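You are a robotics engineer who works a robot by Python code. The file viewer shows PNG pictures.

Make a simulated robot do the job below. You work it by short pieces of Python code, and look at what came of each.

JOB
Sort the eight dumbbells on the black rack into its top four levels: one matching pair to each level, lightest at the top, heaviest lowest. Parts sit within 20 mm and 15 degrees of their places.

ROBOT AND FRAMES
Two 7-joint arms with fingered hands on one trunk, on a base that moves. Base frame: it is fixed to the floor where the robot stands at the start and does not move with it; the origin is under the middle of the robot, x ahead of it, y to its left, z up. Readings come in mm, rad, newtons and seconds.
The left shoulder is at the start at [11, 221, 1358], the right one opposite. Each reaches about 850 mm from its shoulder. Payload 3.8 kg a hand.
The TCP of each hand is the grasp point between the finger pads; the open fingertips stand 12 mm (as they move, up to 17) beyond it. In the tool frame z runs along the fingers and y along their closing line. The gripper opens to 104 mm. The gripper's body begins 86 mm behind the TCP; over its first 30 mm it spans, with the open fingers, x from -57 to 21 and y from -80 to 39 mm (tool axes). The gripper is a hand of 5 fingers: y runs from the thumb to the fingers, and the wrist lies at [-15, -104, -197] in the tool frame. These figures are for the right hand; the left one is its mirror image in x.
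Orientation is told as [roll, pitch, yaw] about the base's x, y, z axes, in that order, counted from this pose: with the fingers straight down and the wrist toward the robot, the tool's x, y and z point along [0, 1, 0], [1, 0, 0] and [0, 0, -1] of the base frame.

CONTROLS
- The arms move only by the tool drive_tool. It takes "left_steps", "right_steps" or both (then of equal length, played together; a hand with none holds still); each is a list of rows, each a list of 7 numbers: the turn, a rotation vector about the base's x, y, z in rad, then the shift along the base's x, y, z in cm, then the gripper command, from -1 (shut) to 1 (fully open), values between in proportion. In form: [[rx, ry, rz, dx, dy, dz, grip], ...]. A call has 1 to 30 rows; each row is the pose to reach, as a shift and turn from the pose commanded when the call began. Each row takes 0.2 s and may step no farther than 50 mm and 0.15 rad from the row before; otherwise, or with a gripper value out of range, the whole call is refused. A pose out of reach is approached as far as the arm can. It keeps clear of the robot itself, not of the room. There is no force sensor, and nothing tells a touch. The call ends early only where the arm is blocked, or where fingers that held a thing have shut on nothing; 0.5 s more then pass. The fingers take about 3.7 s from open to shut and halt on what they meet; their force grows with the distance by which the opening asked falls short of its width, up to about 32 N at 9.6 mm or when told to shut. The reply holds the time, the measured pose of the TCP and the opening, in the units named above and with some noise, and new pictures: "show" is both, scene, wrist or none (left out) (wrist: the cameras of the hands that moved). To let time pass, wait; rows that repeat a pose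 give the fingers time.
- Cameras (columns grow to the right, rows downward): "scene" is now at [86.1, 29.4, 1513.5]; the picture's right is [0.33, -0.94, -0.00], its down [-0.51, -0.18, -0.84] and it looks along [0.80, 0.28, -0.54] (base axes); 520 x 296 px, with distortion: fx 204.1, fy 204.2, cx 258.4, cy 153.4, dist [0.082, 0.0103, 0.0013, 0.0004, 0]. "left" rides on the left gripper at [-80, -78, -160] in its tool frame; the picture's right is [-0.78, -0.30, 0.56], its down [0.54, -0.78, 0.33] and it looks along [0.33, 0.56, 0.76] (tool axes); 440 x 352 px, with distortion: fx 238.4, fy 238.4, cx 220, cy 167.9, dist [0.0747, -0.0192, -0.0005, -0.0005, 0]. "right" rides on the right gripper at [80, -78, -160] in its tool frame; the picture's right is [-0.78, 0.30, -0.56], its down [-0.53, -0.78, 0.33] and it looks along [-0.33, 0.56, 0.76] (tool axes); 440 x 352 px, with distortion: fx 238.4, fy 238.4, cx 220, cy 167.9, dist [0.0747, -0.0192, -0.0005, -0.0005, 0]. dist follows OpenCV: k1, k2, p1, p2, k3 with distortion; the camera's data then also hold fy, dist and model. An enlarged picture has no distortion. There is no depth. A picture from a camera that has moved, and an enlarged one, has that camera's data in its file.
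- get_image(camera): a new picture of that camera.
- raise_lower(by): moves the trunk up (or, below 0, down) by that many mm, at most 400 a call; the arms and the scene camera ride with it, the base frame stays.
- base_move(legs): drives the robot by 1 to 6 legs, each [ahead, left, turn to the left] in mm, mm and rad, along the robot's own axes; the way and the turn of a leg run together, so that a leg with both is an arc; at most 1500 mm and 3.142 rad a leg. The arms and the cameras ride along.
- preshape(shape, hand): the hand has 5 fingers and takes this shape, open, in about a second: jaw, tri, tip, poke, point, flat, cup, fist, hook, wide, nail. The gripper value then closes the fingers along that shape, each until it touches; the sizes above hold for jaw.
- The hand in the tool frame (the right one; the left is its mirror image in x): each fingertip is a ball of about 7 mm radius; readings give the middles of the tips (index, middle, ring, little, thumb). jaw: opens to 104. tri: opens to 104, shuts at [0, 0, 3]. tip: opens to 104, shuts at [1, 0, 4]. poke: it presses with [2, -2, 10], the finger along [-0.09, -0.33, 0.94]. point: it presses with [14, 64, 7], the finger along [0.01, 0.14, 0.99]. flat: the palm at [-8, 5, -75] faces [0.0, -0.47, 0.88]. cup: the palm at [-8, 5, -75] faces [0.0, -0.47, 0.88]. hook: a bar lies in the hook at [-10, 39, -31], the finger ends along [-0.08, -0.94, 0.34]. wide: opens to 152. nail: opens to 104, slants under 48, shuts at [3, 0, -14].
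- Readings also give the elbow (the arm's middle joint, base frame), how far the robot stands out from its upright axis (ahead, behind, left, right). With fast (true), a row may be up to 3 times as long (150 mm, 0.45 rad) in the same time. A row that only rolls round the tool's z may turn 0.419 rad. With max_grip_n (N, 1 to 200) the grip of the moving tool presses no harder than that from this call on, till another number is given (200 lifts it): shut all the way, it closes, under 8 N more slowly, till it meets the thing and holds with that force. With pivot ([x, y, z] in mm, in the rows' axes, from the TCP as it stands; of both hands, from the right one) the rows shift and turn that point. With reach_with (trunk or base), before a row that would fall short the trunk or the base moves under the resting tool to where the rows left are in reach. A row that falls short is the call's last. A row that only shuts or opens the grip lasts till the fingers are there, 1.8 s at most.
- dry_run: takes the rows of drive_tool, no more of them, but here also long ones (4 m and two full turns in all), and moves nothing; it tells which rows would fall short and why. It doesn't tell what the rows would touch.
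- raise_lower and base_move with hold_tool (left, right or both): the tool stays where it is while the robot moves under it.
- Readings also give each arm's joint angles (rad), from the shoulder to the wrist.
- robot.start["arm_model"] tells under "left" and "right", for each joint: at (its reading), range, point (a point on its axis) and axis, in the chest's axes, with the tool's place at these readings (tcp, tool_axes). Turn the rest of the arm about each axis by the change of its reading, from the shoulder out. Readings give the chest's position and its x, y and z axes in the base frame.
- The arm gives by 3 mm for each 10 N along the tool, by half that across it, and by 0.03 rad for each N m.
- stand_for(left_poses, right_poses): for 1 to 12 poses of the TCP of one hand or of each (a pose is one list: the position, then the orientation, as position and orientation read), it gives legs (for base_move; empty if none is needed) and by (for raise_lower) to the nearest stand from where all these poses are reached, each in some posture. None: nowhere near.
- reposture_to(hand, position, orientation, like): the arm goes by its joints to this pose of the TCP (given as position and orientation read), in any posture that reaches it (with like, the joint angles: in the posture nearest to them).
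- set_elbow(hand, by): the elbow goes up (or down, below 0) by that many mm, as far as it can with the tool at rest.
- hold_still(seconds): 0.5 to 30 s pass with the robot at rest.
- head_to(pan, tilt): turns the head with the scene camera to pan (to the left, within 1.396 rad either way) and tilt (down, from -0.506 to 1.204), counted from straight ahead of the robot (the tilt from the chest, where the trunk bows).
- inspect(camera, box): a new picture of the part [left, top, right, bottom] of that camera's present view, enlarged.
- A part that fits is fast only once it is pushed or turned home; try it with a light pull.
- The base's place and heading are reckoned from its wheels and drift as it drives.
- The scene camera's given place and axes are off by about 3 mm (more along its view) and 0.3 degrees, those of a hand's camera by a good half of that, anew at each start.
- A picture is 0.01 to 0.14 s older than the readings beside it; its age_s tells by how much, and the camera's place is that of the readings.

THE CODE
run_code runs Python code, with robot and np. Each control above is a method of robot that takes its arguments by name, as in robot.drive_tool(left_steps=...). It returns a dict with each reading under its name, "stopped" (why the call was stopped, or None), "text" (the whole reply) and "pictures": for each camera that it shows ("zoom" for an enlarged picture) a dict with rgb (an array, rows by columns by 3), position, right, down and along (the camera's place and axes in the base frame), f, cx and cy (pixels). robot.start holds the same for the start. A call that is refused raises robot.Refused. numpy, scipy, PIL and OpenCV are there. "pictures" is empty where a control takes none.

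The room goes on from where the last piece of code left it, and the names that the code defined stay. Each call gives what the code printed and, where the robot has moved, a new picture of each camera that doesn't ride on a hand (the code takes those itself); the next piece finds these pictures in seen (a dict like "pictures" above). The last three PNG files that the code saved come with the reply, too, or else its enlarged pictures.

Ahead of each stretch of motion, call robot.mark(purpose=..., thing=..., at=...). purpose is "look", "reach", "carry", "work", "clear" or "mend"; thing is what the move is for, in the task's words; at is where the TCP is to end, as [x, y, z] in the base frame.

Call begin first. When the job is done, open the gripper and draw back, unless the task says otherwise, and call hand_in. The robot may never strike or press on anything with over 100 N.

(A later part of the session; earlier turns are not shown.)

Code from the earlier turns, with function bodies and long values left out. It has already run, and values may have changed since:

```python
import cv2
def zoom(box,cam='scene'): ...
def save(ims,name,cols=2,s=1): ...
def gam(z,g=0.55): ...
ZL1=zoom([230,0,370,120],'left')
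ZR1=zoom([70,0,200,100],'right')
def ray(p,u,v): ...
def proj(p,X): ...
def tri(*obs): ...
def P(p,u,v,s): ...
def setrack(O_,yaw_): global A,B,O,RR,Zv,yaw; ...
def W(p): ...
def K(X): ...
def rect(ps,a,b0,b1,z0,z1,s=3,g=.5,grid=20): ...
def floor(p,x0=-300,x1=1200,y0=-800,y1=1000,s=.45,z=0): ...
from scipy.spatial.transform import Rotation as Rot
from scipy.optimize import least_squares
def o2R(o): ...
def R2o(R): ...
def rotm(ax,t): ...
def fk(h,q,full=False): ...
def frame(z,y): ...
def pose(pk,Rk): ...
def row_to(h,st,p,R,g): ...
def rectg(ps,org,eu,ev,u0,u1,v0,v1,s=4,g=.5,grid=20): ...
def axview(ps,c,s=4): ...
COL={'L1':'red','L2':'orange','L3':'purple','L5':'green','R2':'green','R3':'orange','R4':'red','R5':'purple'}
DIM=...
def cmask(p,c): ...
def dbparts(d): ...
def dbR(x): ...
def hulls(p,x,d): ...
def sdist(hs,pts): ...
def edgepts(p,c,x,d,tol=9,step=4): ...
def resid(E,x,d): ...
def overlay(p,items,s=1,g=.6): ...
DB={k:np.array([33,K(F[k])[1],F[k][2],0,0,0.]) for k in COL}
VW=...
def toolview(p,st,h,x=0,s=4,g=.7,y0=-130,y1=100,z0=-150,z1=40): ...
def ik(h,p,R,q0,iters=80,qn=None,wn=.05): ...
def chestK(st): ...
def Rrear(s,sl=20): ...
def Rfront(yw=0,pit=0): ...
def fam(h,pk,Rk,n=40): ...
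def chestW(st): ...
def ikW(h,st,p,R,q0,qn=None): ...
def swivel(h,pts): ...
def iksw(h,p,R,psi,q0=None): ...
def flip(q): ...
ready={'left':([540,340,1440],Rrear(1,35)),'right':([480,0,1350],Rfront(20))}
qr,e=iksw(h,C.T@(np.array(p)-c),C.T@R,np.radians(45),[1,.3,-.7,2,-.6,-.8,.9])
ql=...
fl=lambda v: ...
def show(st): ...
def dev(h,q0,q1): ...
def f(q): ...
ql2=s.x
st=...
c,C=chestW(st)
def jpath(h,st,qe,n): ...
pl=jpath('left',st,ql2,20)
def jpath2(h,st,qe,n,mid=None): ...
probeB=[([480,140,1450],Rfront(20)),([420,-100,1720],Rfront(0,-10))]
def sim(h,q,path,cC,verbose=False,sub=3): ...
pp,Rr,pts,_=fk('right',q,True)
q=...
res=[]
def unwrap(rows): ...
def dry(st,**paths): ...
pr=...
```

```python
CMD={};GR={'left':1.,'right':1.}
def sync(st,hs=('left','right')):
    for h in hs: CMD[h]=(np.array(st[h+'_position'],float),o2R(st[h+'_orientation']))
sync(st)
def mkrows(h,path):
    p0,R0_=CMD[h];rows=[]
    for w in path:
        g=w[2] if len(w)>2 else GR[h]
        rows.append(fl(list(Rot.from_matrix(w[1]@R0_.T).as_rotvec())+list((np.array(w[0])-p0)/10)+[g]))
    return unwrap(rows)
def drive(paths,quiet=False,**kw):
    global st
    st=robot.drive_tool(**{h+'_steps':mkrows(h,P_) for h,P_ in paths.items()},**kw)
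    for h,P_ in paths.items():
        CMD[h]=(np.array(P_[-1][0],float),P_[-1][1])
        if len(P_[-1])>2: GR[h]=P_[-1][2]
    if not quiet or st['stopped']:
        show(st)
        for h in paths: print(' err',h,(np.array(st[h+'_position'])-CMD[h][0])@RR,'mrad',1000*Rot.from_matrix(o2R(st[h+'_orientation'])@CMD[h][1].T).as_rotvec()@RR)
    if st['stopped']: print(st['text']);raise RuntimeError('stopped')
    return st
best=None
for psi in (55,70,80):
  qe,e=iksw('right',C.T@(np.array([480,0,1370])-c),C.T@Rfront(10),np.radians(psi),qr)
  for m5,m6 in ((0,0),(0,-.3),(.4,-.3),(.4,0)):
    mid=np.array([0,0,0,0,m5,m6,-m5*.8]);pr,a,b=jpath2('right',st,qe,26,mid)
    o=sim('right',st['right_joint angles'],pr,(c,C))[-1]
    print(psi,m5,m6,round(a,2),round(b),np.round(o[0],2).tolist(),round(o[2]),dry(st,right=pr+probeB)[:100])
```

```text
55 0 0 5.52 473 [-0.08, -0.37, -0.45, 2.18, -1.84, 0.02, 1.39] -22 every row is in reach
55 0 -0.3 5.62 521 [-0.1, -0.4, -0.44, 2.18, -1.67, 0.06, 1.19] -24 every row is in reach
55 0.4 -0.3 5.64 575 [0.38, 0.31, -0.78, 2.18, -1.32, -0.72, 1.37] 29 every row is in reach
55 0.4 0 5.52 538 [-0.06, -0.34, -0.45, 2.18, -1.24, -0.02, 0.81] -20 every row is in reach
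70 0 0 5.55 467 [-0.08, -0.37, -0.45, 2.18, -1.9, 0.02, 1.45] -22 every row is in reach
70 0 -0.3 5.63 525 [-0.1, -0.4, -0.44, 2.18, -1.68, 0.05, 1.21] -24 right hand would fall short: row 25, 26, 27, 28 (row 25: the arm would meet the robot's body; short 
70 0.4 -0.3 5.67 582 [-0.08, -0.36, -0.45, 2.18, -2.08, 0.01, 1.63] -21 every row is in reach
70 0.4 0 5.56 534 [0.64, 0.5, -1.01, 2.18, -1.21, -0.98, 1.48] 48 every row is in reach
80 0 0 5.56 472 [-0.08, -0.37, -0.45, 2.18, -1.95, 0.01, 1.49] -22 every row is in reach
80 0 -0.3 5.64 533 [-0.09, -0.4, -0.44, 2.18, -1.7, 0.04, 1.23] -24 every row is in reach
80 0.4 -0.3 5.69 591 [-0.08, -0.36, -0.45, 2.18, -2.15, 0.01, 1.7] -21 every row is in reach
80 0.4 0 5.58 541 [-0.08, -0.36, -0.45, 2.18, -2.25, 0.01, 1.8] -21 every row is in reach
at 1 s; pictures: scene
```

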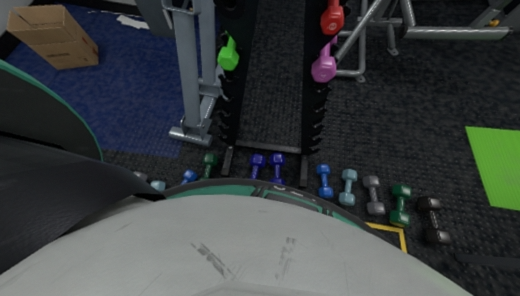

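```python
qeR,e=iksw('right',C.T@(np.array([480,0,1370])-c),C.T@Rfront(10),np.radians(55),qr)
pr,a,b=jpath2('right',st,qeR,40,np.array([0,0,0,0,.4,-.2,-.3]))
pl,a2,b2=jpath2('left',st,ql2,34)
n=20
print(np.round(sim('right',st['right_joint angles'],pr[:n],(c,C))[-1][0],2).tolist(),np.round(sim('left',st['left_joint angles'],pl[:n],(c,C))[-1][0],2).tolist())
robot.mark(purpose='reach',thing='4 kg dumbbell on the left, level 3',at=[480.,0.,1370.])
drive({'left':pl[:n],'right':pr[:n]});print(st['chest position'])
```

```text
[1.34, 0.59, -1.05, 1.95, -1.22, 0.28, -0.45] [-0.49, 1.57, 0.85, 1.56, 1.11, -0.29, 0.73]
t 5.8 stopped None
left [ -66.8  421.1 1471.6] z [0.846, -0.191, -0.498] y [0.532, 0.241, 0.812] open 103.8 q [-0.45, 1.57, 0.81, 1.56, 1.1, -0.3, 0.75] el [-595.8  458.9 1367.4]
right [-278.9   17.2 1522.9] z [0.157, 0.669, 0.727] y [0.286, 0.673, -0.682] open 103.7 q [1.37, 0.61, -1.08, 1.95, -1.14, 0.26, -0.51] el [-507.6 -445.6 1317.4]
 err left [-0.7  0.1 -1.1] mrad [-0.1 -0.3 -1. ]
 err right [ 0.2  0.4 -0.8] mrad [1.3 0.2 4.8]
[-27.6, -0.1, 1358.4]
at 6 s; pictures: scene
```

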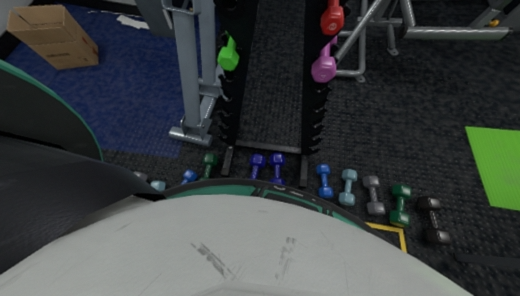

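```python
c,C=chestW(st)
ready={'left':([540,340,1440],Rrear(1,35)),'right':([480,0,1370],Rfront(15))}
for h,q_,psi in(('right',qr,50),('left',ql,50)):
    p,R=ready[h];qe,e=iksw(h,C.T@(np.array(p)-c),C.T@R,np.radians(psi),q_)
    print(h,np.round(qe,2).tolist(),dev(h,np.array(st[h+'_joint angles']),qe))
    robot.mark(purpose='reach',thing='4 kg dumbbell on the left, level 3',at=fl(p))
    try:
        st=robot.reposture_to(hand=h,position=fl(p),orientation=fl(R2o(R)),like=fl(qe));show(st);CMD[h]=(np.array(p,float),R)
    except robot.Refused as e: print(h,e)
```

```text
right [0.64, 0.56, -1.0, 2.2, -1.19, -0.91, 1.57] (np.float64(29.224661159293973), np.float64(0.0))
t 9.0 stopped None
left [ -66.7  421.1 1471.8] z [0.845, -0.191, -0.499] y [0.534, 0.242, 0.81] open 103.8 q [-0.45, 1.57, 0.81, 1.56, 1.1, -0.3, 0.74] el [-597.1  461.8 1368.7]
right [-236.3 -114.5 1369.5] z [0.994, 0.112, 0.002] y [-0.002, -0.002, 1.0] open 103.7 q [1.57, 0.68, -1.87, 2.2, -0.88, -1.5, 1.94] el [-513.8 -457.5 1350.8]
left [0.59, 0.98, -0.15, 1.38, -0.06, 0.94, 1.56] (np.float64(44.38243967782975), np.float64(0.0))
left it found no way there; nothing moved
at 9 s; pictures: scene
```

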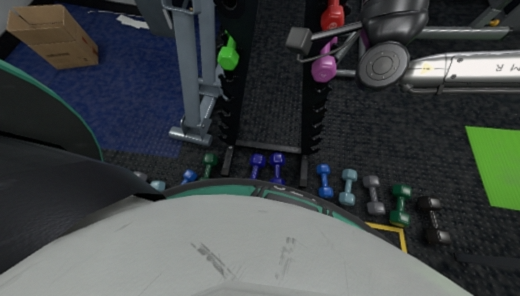

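```python
zz=zoom([270,0,470,120]);
R=RR.T@o2R(st['right_orientation']);cc=K(st['right_position'])
save([rectg([zz],cc+R[:,1]*y,-R[:,0],R[:,2],-120,120,-260,-80,3,.6) for y in(-70,-95)],'a.png')
h='left'
for psi in (40,55):
  qe,e=iksw(h,C.T@(np.array(ready[h][0])-c),C.T@ready[h][1],np.radians(psi),ql)
  for m5 in (0,-.3):
    pl,a,b=jpath2(h,st,qe,14,np.array([0,0,0,0,m5,0,-m5]))
    o=sim(h,st['left_joint angles'],pl,(c,C))[-1]
    print(psi,m5,round(a,2),round(b),np.round(o[0],2).tolist(),round(o[2]),dry(st,left=pl+[([620,140,1400],Rrear(1,20)),([600,230,1300],Rrear(1,20))])[:150])
```

```text
40 0 1.41 332 [0.72, 1.18, -0.5, 1.39, 0.32, 0.96, 1.33] 68 every row is in reach
40 -0.3 1.35 334 [-0.76, 2.02, 0.37, 1.39, 1.25, 1.36, 0.92] 121 every row is in reach
55 0 1.33 289 [0.73, 1.19, -0.51, 1.39, 0.33, 0.97, 1.33] 68 every row is in reach
55 -0.3 1.3 295 [-0.77, 2.01, 0.39, 1.39, 1.23, 1.34, 0.92] 120 every row is in reach
at 9 s; pictures: scene, a.png
```

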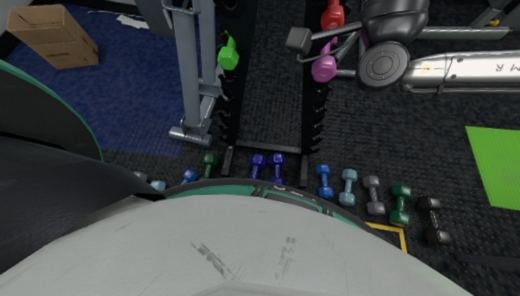

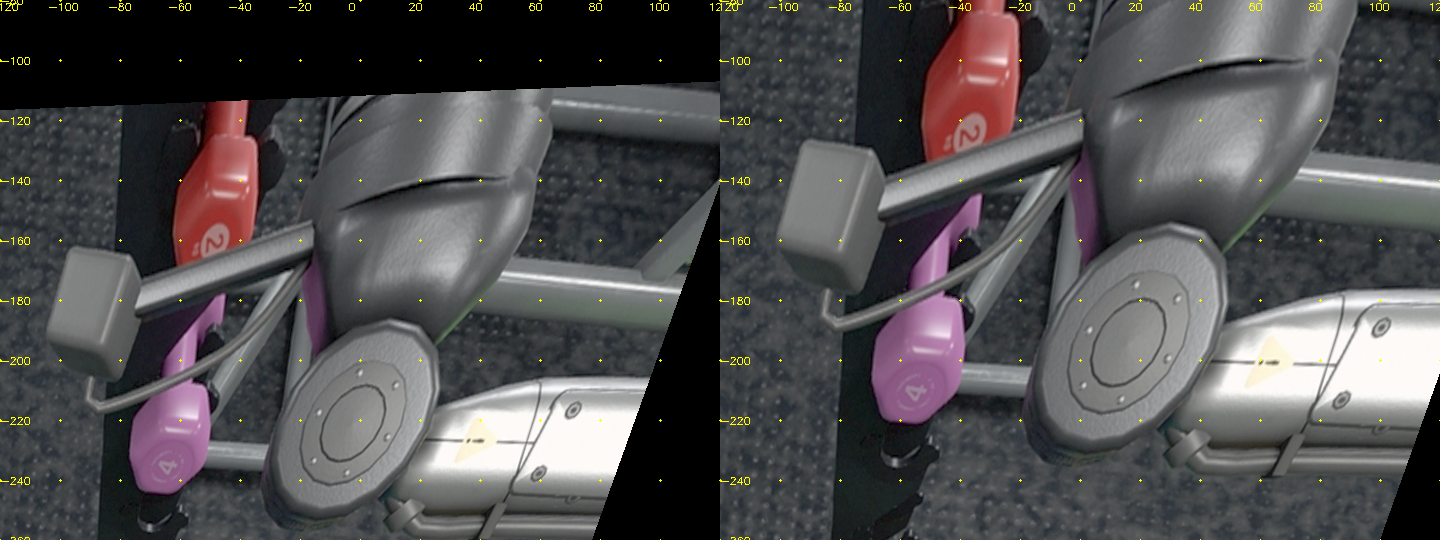

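```python
pl,a,b=jpath2('left',st,qe,12,np.array([0,0,0,0,.05,0,-.05]))
robot.mark(purpose='reach',thing='4 kg dumbbell on the left, level 3',at=fl(ready['left'][0]))
drive({'left':pl})
robot.mark(purpose='reach',thing='4 kg dumbbell on the left, level 3',at=fl(W([-117,0,1370])))
st=robot.base_move(legs=[[108,52,0.147]]);print(st['text']);show(st)
st=robot.head_to(pan=0,tilt=0.1)
print(K(list(st['robot x, y, heading'][:2])+[0]))
```

```text
t 11.9 stopped None
left [-127.2  213.4 1437.9] z [0.444, -0.896, 0.0] y [0.001, 0.0, 1.0] open 103.8 q [0.7, 1.14, -0.44, 1.38, 0.26, 0.96, 1.38] el [-525.4  415.9 1274.4]
right [-236.2 -114.5 1369.5] z [0.994, 0.112, 0.001] y [-0.001, -0.0, 1.0] open 103.7 q [1.57, 0.68, -1.87, 2.2, -0.88, -1.5, 1.94] el [-517.7 -458.2 1348.2]
 err left [ 0.9 -0.5 -1.5] mrad [-0.6  0.4 -1.1]
time: 14.1
left_position: [587.2, 477.5, 1437.7]
left_orientation: [2.21, -1.569, -3.019]
left_opening: 103.8
left_shape: jaw
left_fingertips: [[-5.8, 57.7, 3.0], [10.2, 58.8, 3.7], [28.1, 59.4, -0.4], [43.1, 57.5, -18.8], [0.0, -59.3, 2.4]]
left_joint angles: [0.698, 1.141, -0.435, 1.375, 0.253, 0.96, 1.372]
left_elbow: [147.4, 551.1, 1272.6]
right_position: [579.6, 132.1, 1369.5]
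right_orientation: [2.923, -1.57, -2.513]
right_opening: 103.7
right_shape: jaw
right_fingertips: [[6.3, 57.7, 2.5], [-10.4, 58.6, 3.9], [-28.0, 58.8, 0.2], [-43.5, 56.7, -19.1], [-0.4, -58.6, 2.2]]
right_joint angles: [1.573, 0.677, -1.871, 2.199, -0.878, -1.496, 1.937]
right_elbow: [415.5, -278.6, 1347.0]
trunk travel left (down, up): [-427.0, 29.0]
robot x, y, heading: [101.4, 56.2, 0.15]
stands out: [573.0, 358.0, 574.0, 441.0]
chest position: [76.3, 54.8, 1356.6]
chest axes: [[0.9886, 0.1506, -0.0033], [-0.1506, 0.9886, -0.0004], [0.0032, 0.0008, 1.0]]
head pan, tilt: [0.3, 1.152]
t 14.1 stopped None
left [ -59.3  342.2 1437.7] z [0.574, -0.819, 0.001] y [-0.002, 0.0, 1.0] open 103.8 q [0.7, 1.14, -0.44, 1.38, 0.25, 0.96, 1.37] el [-483.2  480.7 1272.6]
right [-118.5    1.8 1369.5] z [0.966, 0.257, 0.001] y [-0.001, -0.0, 1.0] open 103.7 q [1.57, 0.68, -1.87, 2.2, -0.88, -1.5, 1.94] el [-342.1 -379.7 1347. ]
[-602.9   -1.8    0. ]
at 16 s; pictures: scene
```

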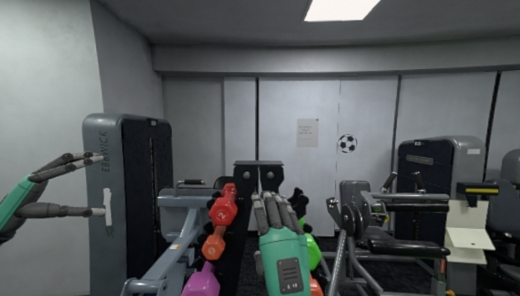

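```python
robot.mark(purpose='reach',thing='4 kg dumbbell on the left, level 3',at=fl(W([-59,342,1180])))
CH={0:chestK(st)}
st=robot.raise_lower(by=-260);show(st);CH[-260]=chestK(st);print(CH[-260][0],np.round(CH[-260][1],3).tolist(),st['stands out'],st['trunk travel left (down, up)'])
sync(st)
L1=robot.get_image(camera='left')['pictures']['left'];R1=robot.get_image(camera='right')['pictures']['right'];S2=robot.get_image(camera='scene')['pictures']['scene']
save([gam(L1,.7),gam(R1,.7)],'a.png',s=2);save([gam(S2,.6)],'b.png',cols=1,s=3);print(K(S2['position']))
```

```text
t 19.6 stopped None
left [ -61.7  341.2 1179.4] z [0.575, -0.818, 0.0] y [-0.001, -0.0, 1.0] open 103.8 q [0.39, 1.31, 0.01, 1.64, 0.42, 0.91, 1.31] el [-485.   500.3 1014.5]
right [-121.4    0.  1110.2] z [0.966, 0.259, 0.003] y [-0.004, 0.004, 1.0] open 103.8 q [0.7, 0.53, -0.94, 2.4, -1.18, -0.9, 1.35] el [-390.7 -346.6  857.7]
[-567.4    0.2 1091.5] [[0.976, -0.001, 0.216], [0.001, 1.0, 0.0], [-0.216, 0.0, 0.976]] [571.0, 359.0, 573.0, 419.0] [-167.0, 289.0]
[-405.1    0.4 1259.1]
at 20 s; pictures: scene, a.png, b.png
```

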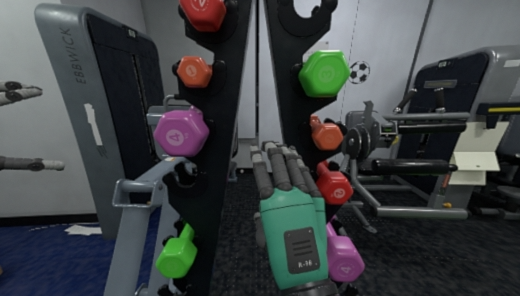

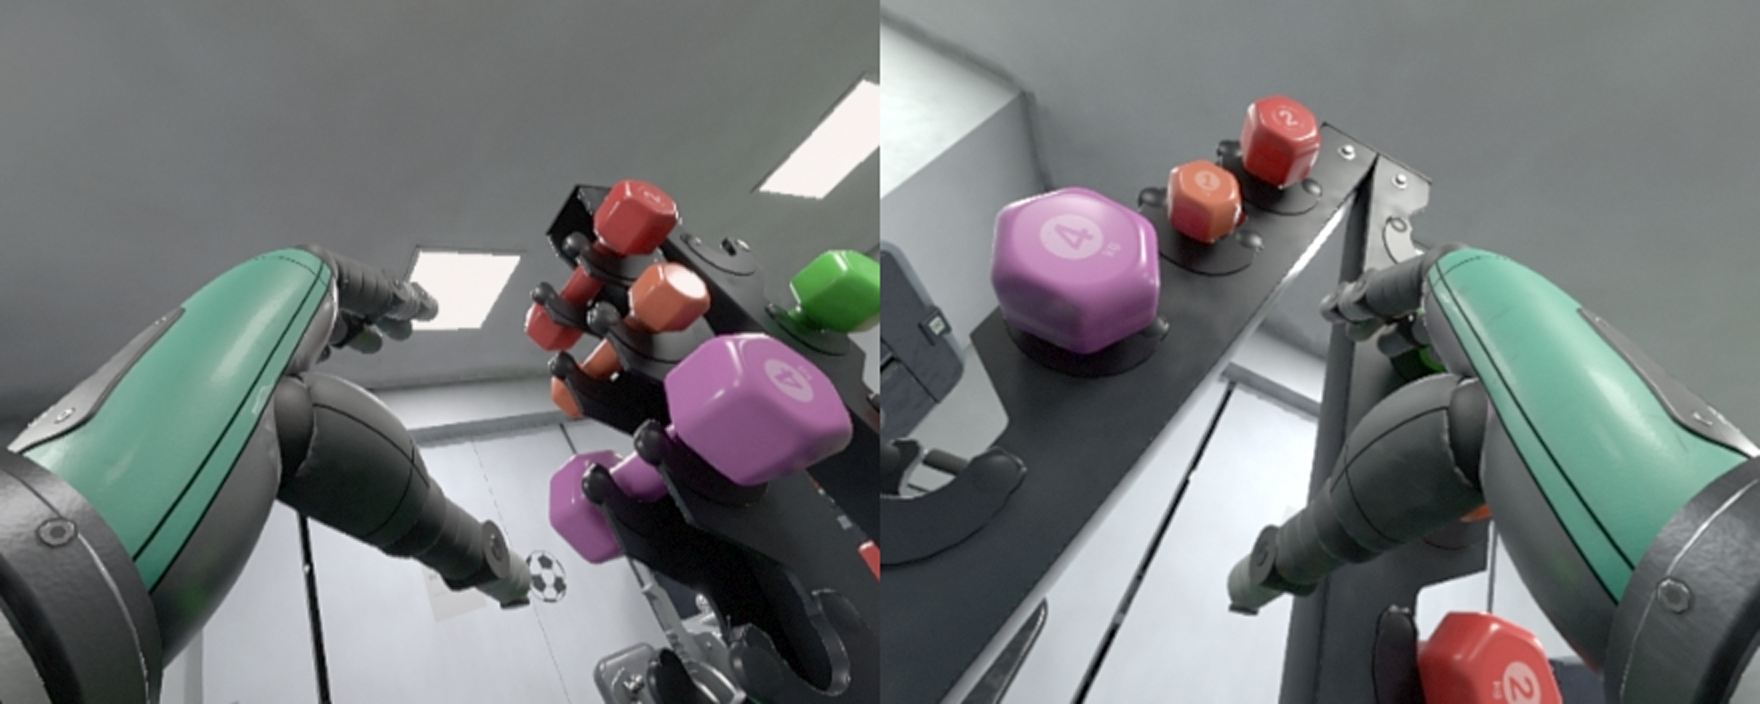

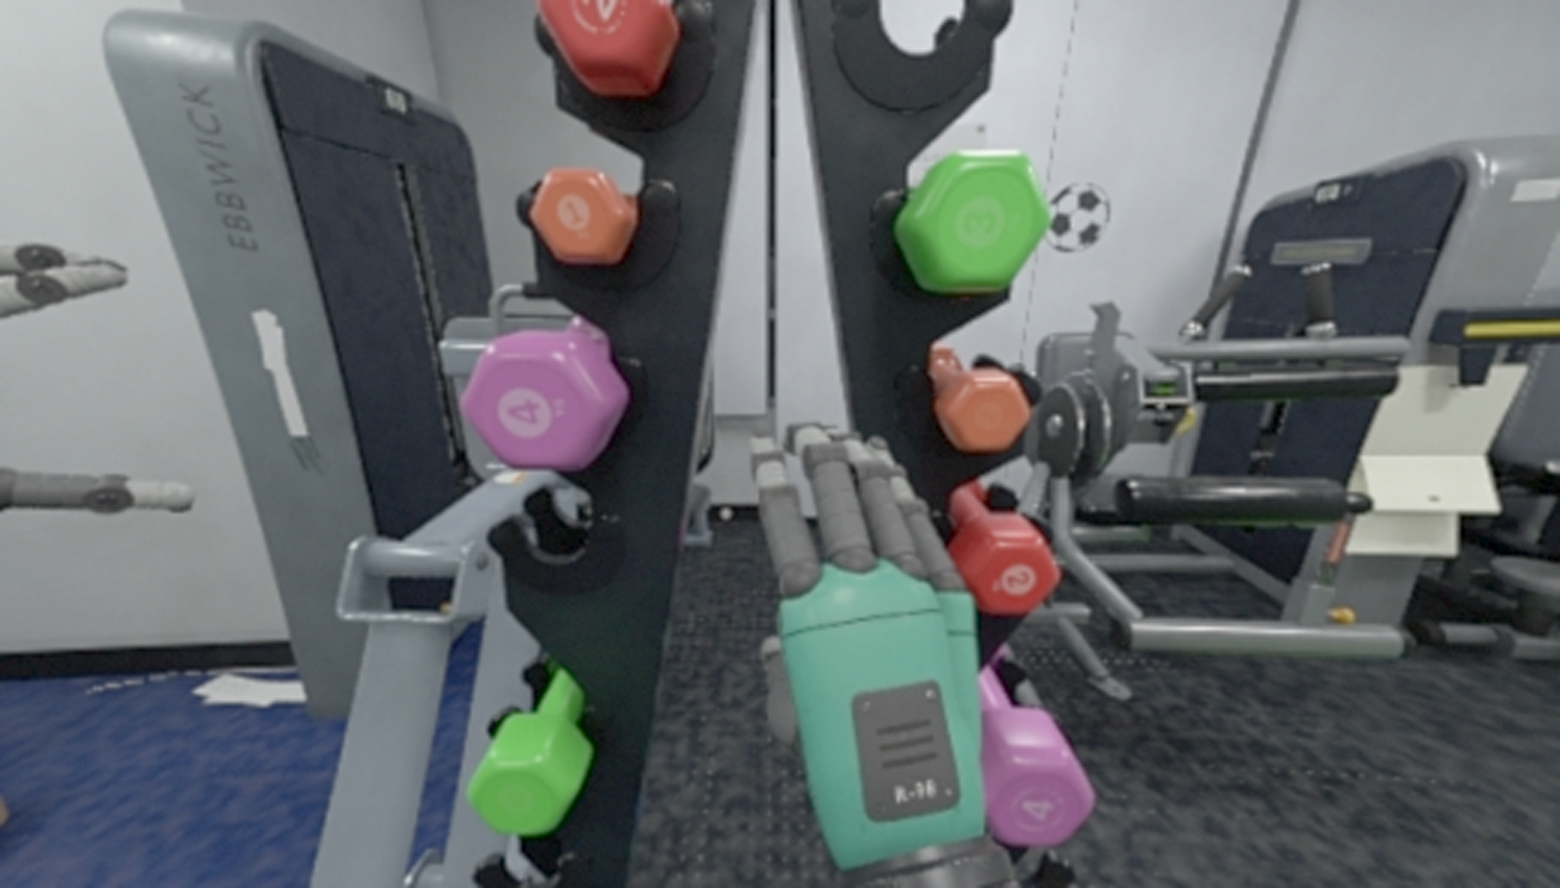

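```python
def cmask(p,c):
    im=cv2.GaussianBlur(p['rgb'],(0,0),.7).astype(np.float32);r,g,b=im[...,0],im[...,1],im[...,2];mx=im.max(2)
    if c=='green': s=g-np.maximum(r,b);m=(s>18)&(s>.22*mx)
    elif c=='purple': s=np.minimum(r,b)-g;m=(s>12)&(r>.75*b)&(s>.1*mx)
    else:
        s=r-np.maximum(g,b);m=(s>20)&(s>.15*mx)
        h=(g-b)/np.maximum(r-b,1);m&=(h<.12) if c=='red' else (h>=.12)
    m&=s>.55*cv2.dilate(s*m,np.ones((7,7)))
    return cv2.morphologyEx(m.astype(np.uint8),cv2.MORPH_OPEN,np.ones((3,3)))
FULL={}
def snap(cams=('scene','left','right')):
    for cam in cams: FULL[cam]=robot.get_image(camera=cam)['pictures'][cam]
def zoomat(cam,pts,pad=6):
    p=FULL[cam];X=W(np.atleast_2d(pts))
    d=X-p['position']
    if ((d@p['along'])/np.linalg.norm(d,axis=1)).min()<.45: return None
    uv=proj(p,X);h,w=p['rgb'].shape[:2]
    b=[max(uv[:,0].min()-pad,0),max(uv[:,1].min()-pad,0),min(uv[:,0].max()+pad,w),min(uv[:,1].max()+pad,h)]
    if b[2]-b[0]<16 or b[3]-b[1]<16: return None
    z=zoom([int(v) for v in b],cam);z['cam']=cam;return z
def dbviews(k,cams=('scene','left','right')):
    pts=np.vstack(dbparts(DIM[COL[k]]))@dbR(DB[k]).T+DB[k][:3]
    return [z for z in(zoomat(cam,pts) for cam in cams) if z is not None]
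snap()
V2={k:dbviews(k) for k in DB}
it=[(DB[k],DIM[COL[k]]) for k in DB]
save([overlay(p,[(DB[k],DIM[COL[k]])],1.1) for k in('L3','L2','L1') for p in V2[k]],'a.png',cols=3)
ZS2=[z for z in(zoomat('scene',[[0,s*b-65,z-45],[0,s*b+65,z+45]],0) for s in(1,-1) for b,z in[(85,1370),(100,1310),(115,1250),(130,1190),(140,1130),(155,1070),(165,1000),(175,920),(190,800)]) if z]
save([rect(ZS2,0,20,240,1130,1420,4,grid=10),rect(ZS2,0,-240,-20,1130,1420,4,grid=10)],'b.png')
save([rect(ZS2,0,60,260,860,1150,4,grid=10),rect(ZS2,0,-260,-60,860,1150,4,grid=10)],'c.png')
```

```text
at 20 s; pictures: a.png, b.png, c.png
```

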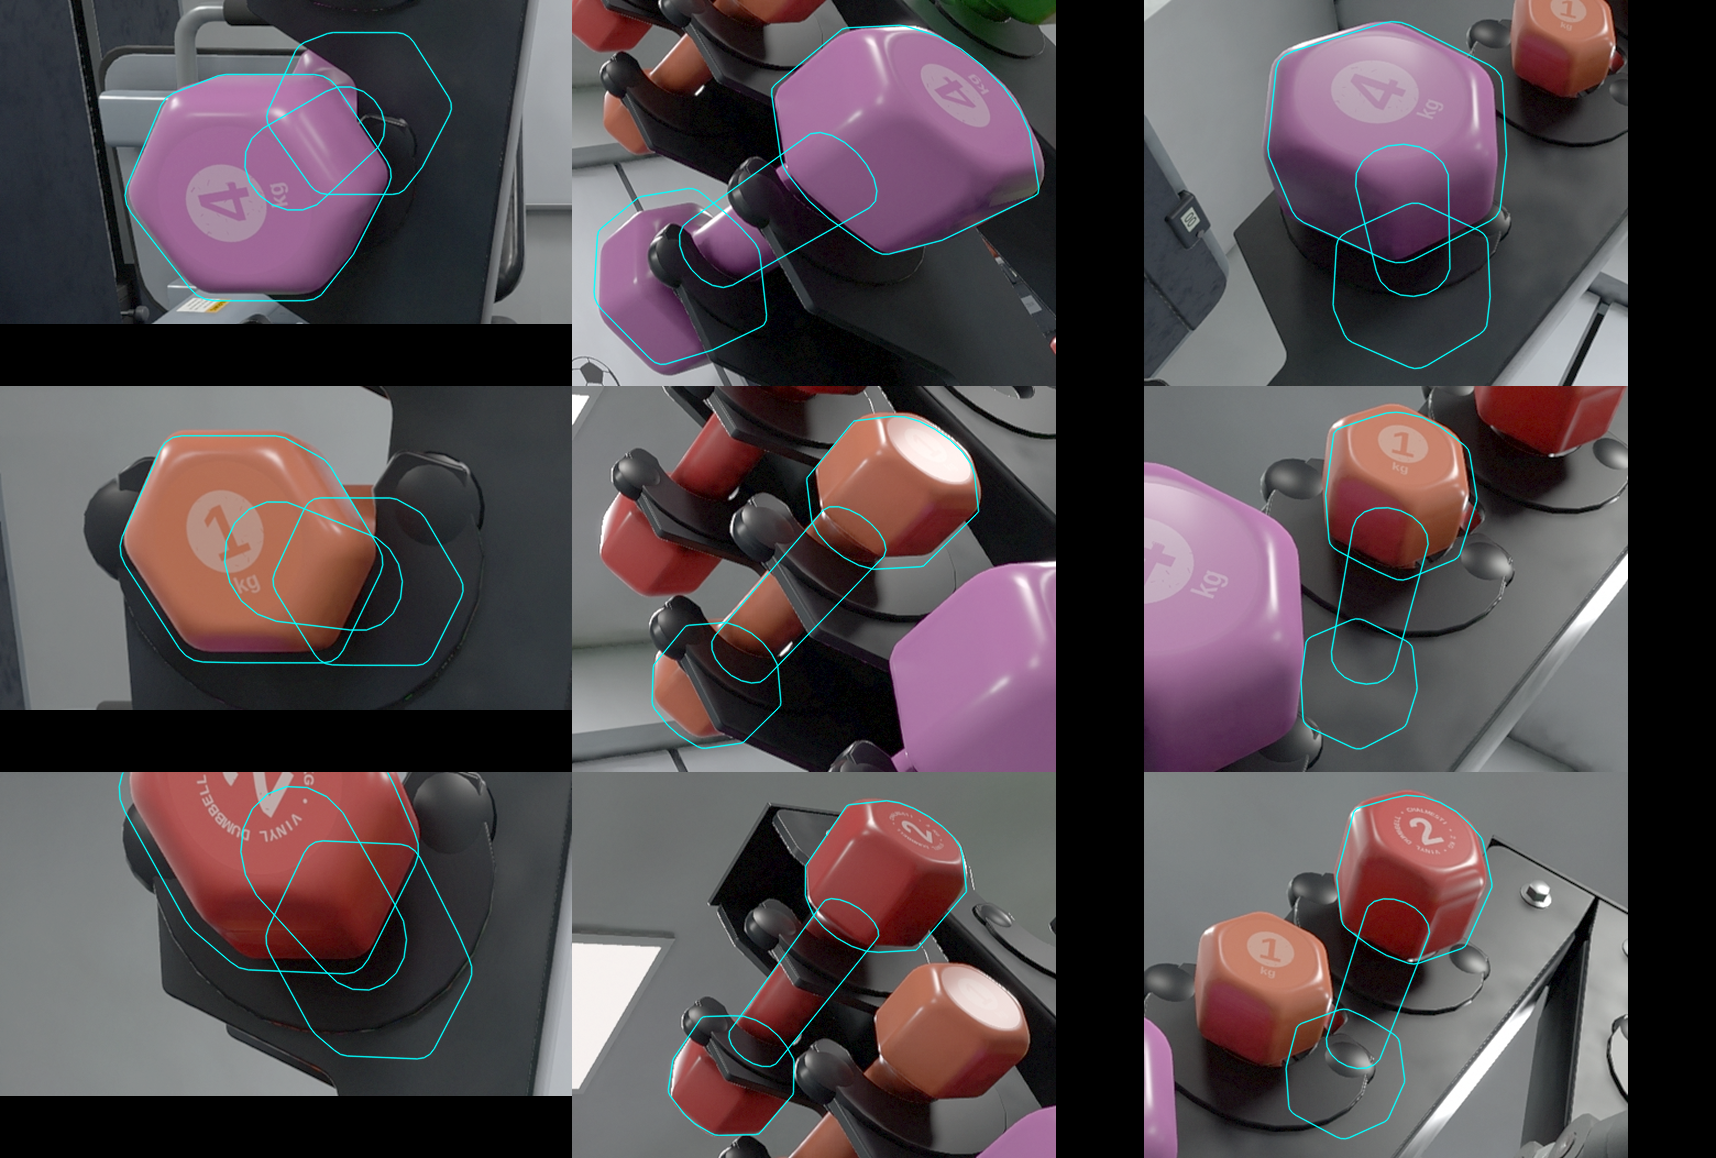

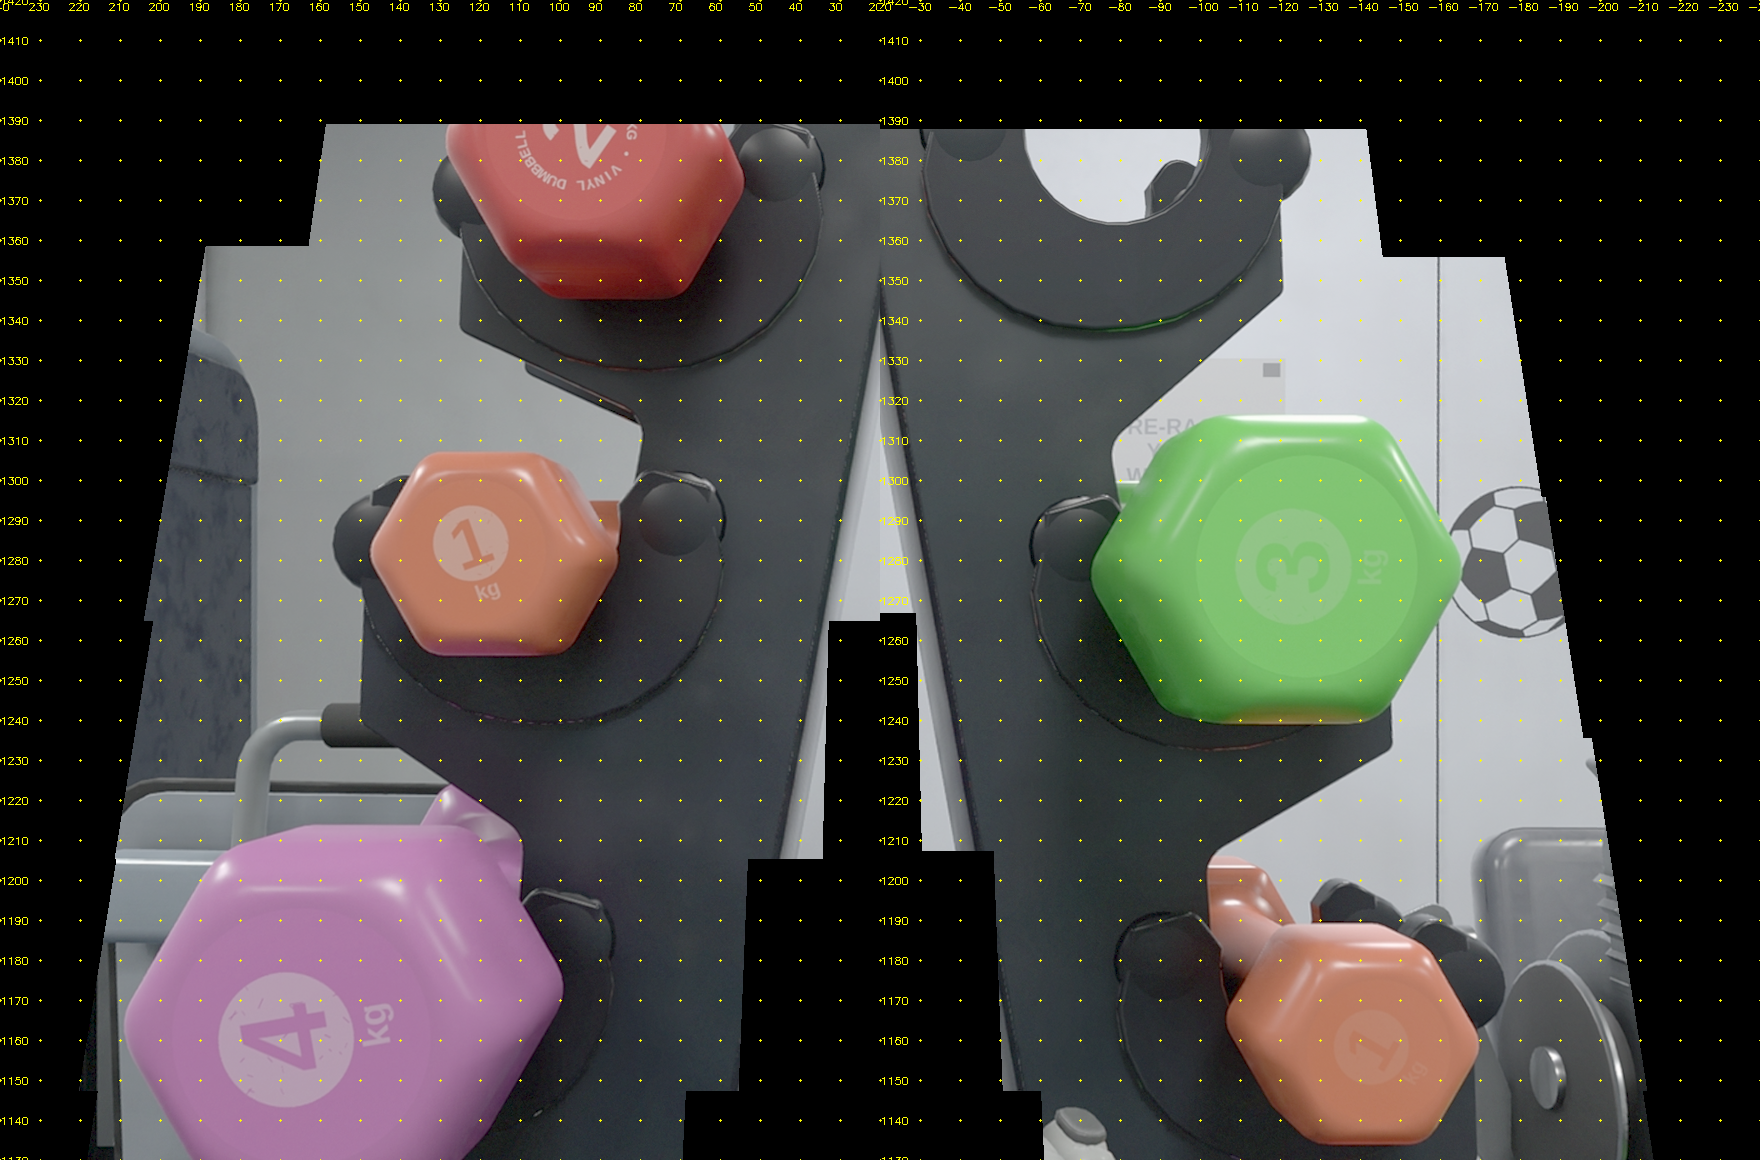

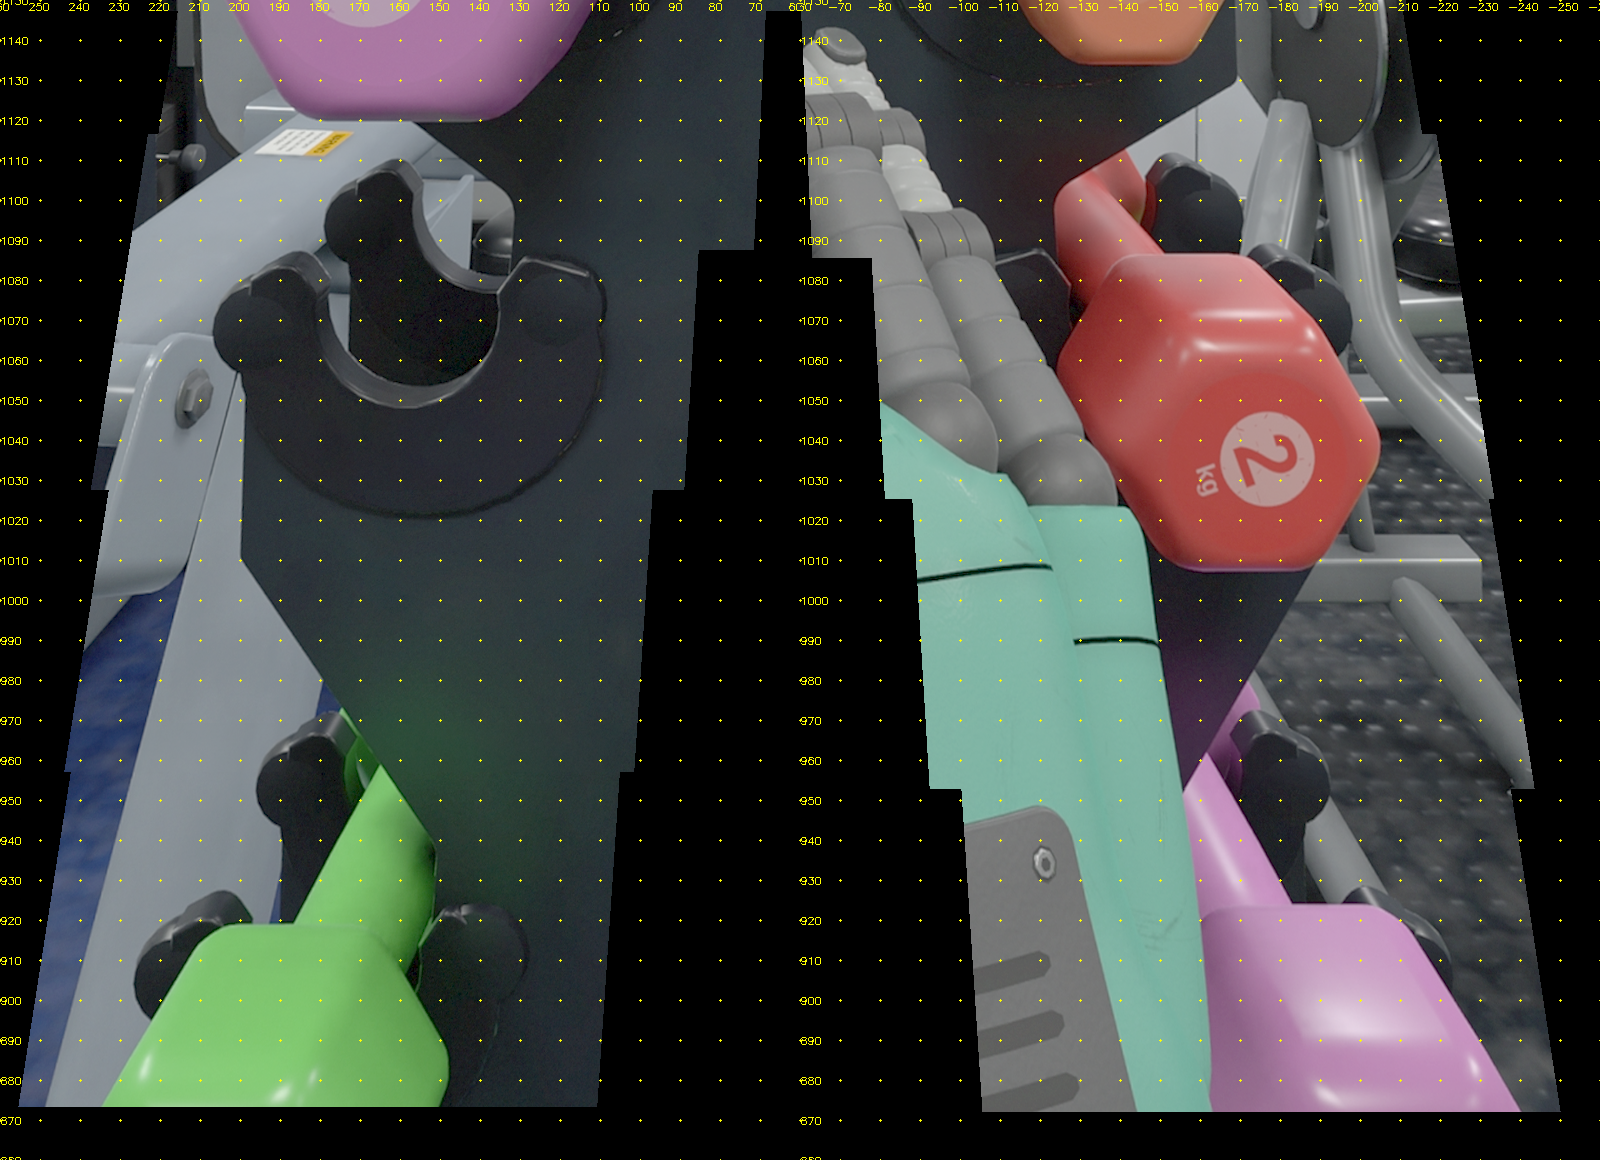

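```python
def dbparts(d):
    hl,L,ap,ch,er,rh=d;rr=.22*ap
    ang=np.array([k*60+t for k in range(6) for t in(-30,-10,10,30)])*np.pi/180;cen=np.repeat(np.arange(6)*np.pi/3,4)
    hx=np.c_[np.cos(cen),np.sin(cen)]*(ap-rr)/np.cos(np.pi/6)+rr*np.c_[np.cos(ang),np.sin(ang)]
    t=np.arange(18)*np.pi/9;ci=np.c_[np.cos(t),np.sin(t)]
    ring=lambda a,q:np.c_[np.full(len(q),a),q]
    head=np.vstack([ring(hl,ci*ap*er),ring(hl-ch*.6,hx*.95),ring(hl-ch*1.1,hx),ring(hl-L+ch*1.1,hx),ring(hl-L+ch*.6,hx*.95),ring(hl-L,ci*ap*er)])
    return [head*[-1,1,1],np.vstack([ring(L-hl,ci*rh),ring(hl-L,ci*rh)]),head]
for k in DB: DB[k][3:]=0
for c_ in DIM:
    ks=[k for k in COL if COL[k]==c_];d0=np.array(DIM[c_],float);d0[4]=.72;d0[1]=d0[0]-46
    for tol in (7,3):
        E={k:[e for e in(edgepts(p,c_,DB[k],DIM[c_],tol) for p in V2[k]) if e]+[e for e in(edgepts(p,c_,DB[k],DIM[c_],tol+2,12) for p in VW[k]) if e] for k in ks}
        def f(v):
            d=v[12:];return np.concatenate([resid(E[k],v[6*i:6*i+6],d) for i,k in enumerate(ks)]+[(d-d0)*[.3,.3,.3,.5,50,.5],(v[[0,6]]-34)*.3,v[[3,4,5,9,10,11]]*1.5])
        s=least_squares(f,np.r_[DB[ks[0]],DB[ks[1]],DIM[c_]],x_scale=[1]*16+[.02,1],max_nfev=40)
        DB[ks[0]],DB[ks[1]],DIM[c_]=s.x[:6],s.x[6:12],s.x[12:]
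    print(c_,np.round(DIM[c_],2).tolist());[print(' ',k,DB[k]) for k in ks]
SEAT={'L1':(83,1354.5),'L2':(108,1266.5),'L3':(136,1162.5),'L4':(157.5,1050),'L5':(177.5,888),'L6':(204,740),'R1':(-78.5,1364),'R2':(-106,1260),'R3':(-127,1156.5),'R4':(-149,1052),'R5':(-173.5,889),'R6':(-200,752)}
CEIL={'L1':[(56,1412),(65,1437)],'L2':[(80,1315),(125,1337)],'L3':[(110,1212),(150,1239)],'L4':[(132,1102),(178,1137)],'L5':[(152,940),(200,1010)],'L6':[(180,790),(220,850)],
 'R1':[(-51,1416),(-65,1440)],'R2':[(-79,1312),(-120,1347)],'R3':[(-102,1206),(-148,1233)],'R4':[(-125,1103),(-169,1130)],'R5':[(-149,941),(-191,1012)],'R6':[(-176,800),(-216,850)]}
def profile(k):
    s=1 if k[0]=='L' else -1;b,z=SEAT[k]
    t=np.linspace(np.pi,2*np.pi,13);kn=np.linspace(np.pi/2,-np.pi*.42,7)
    loc=np.vstack([[(-26,35),(-22,29)],np.c_[22*np.cos(t),22+22*np.sin(t)],[(22.5,29),(29,35.5),(36,34)],np.c_[39.5+10*np.cos(kn),19.5+10*np.sin(kn)]])
    return np.vstack([CEIL[k][::-1],loc*[s,1]+[b,z]])
def side(S): return np.vstack([profile(S+str(i)) for i in range(1,7)])
AP=[2,67]
def overlay(p,items,s=1,g=.6,rack=True):
    im=cv2.resize(gam(p,g),None,fx=s,fy=s,interpolation=cv2.INTER_CUBIC)
    dr=lambda h,cl,col:cv2.polylines(im,[np.round(((np.clip(h,-3e4,3e4)+.5)*s-.5)*8).astype(np.int32)],cl,col,1,cv2.LINE_AA,3)
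    for x,d in items:
        for h in hulls(p,x,d): dr(h,True,(0,255,255))
    if rack:
        for S in 'LR':
            q=side(S)
            for a,col in zip(AP,[(255,255,0),(255,120,0)]):
                X=W(np.c_[np.full(len(q),a),q]);X=X[(X-p['position'])@p['along']>30]
                if len(X)>1: dr(proj(p,X),False,col)
    return im
za=zoomat('left',[[0,190,1030],[70,210,1140],[0,120,1140],[70,210,1030]]);zb=zoomat('left',[[0,190,1140],[140,180,1300],[0,90,1300],[140,180,1140]])
save([overlay(p,[(DB[k],DIM[COL[k]])],1.1) for k in('L3','L2','L1') for p in V2[k]],'a.png',cols=3)
save([overlay(p,[],2) for p in(za,zb)],'b.png')
save([overlay(p,[],1.5) for p in(ZS2[4],ZS2[5],ZL1,ZR1)],'c.png')
```

```text
orange [82.56, 37.97, 24.42, 10.55, 0.73, 12.63]
  L2 [  35.5  109.7 1277.9   -0.1    0.2    0. ]
  R3 [  34.8 -127.8 1169.8   -0.1    0.6    0.2]
red [93.06, 47.97, 29.17, 9.97, 0.72, 14.74]
  L1 [  35.7   85.1 1368.2    0.4    0.    -0.6]
  R4 [  39.7 -151.4 1063.8   -0.4   -0.6   -0.2]
green [102.48, 55.65, 33.97, 12.84, 0.74, 16.39]
  L5 [ 36.8 177.6 903.2   0.   -0.5  -0.1]
  R2 [  35.3 -104.9 1277.9    0.4   -1.2   -0.2]
purple [107.72, 61.15, 39.1, 11.67, 0.77, 17.65]
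  L3 [  35.9  136.5 1177.    -0.3   -0.3    0.2]
  R5 [  36.2 -174.7  905.4    0.1   -0.4   -0.3]
at 20 s; pictures: a.png, b.png, c.png
```

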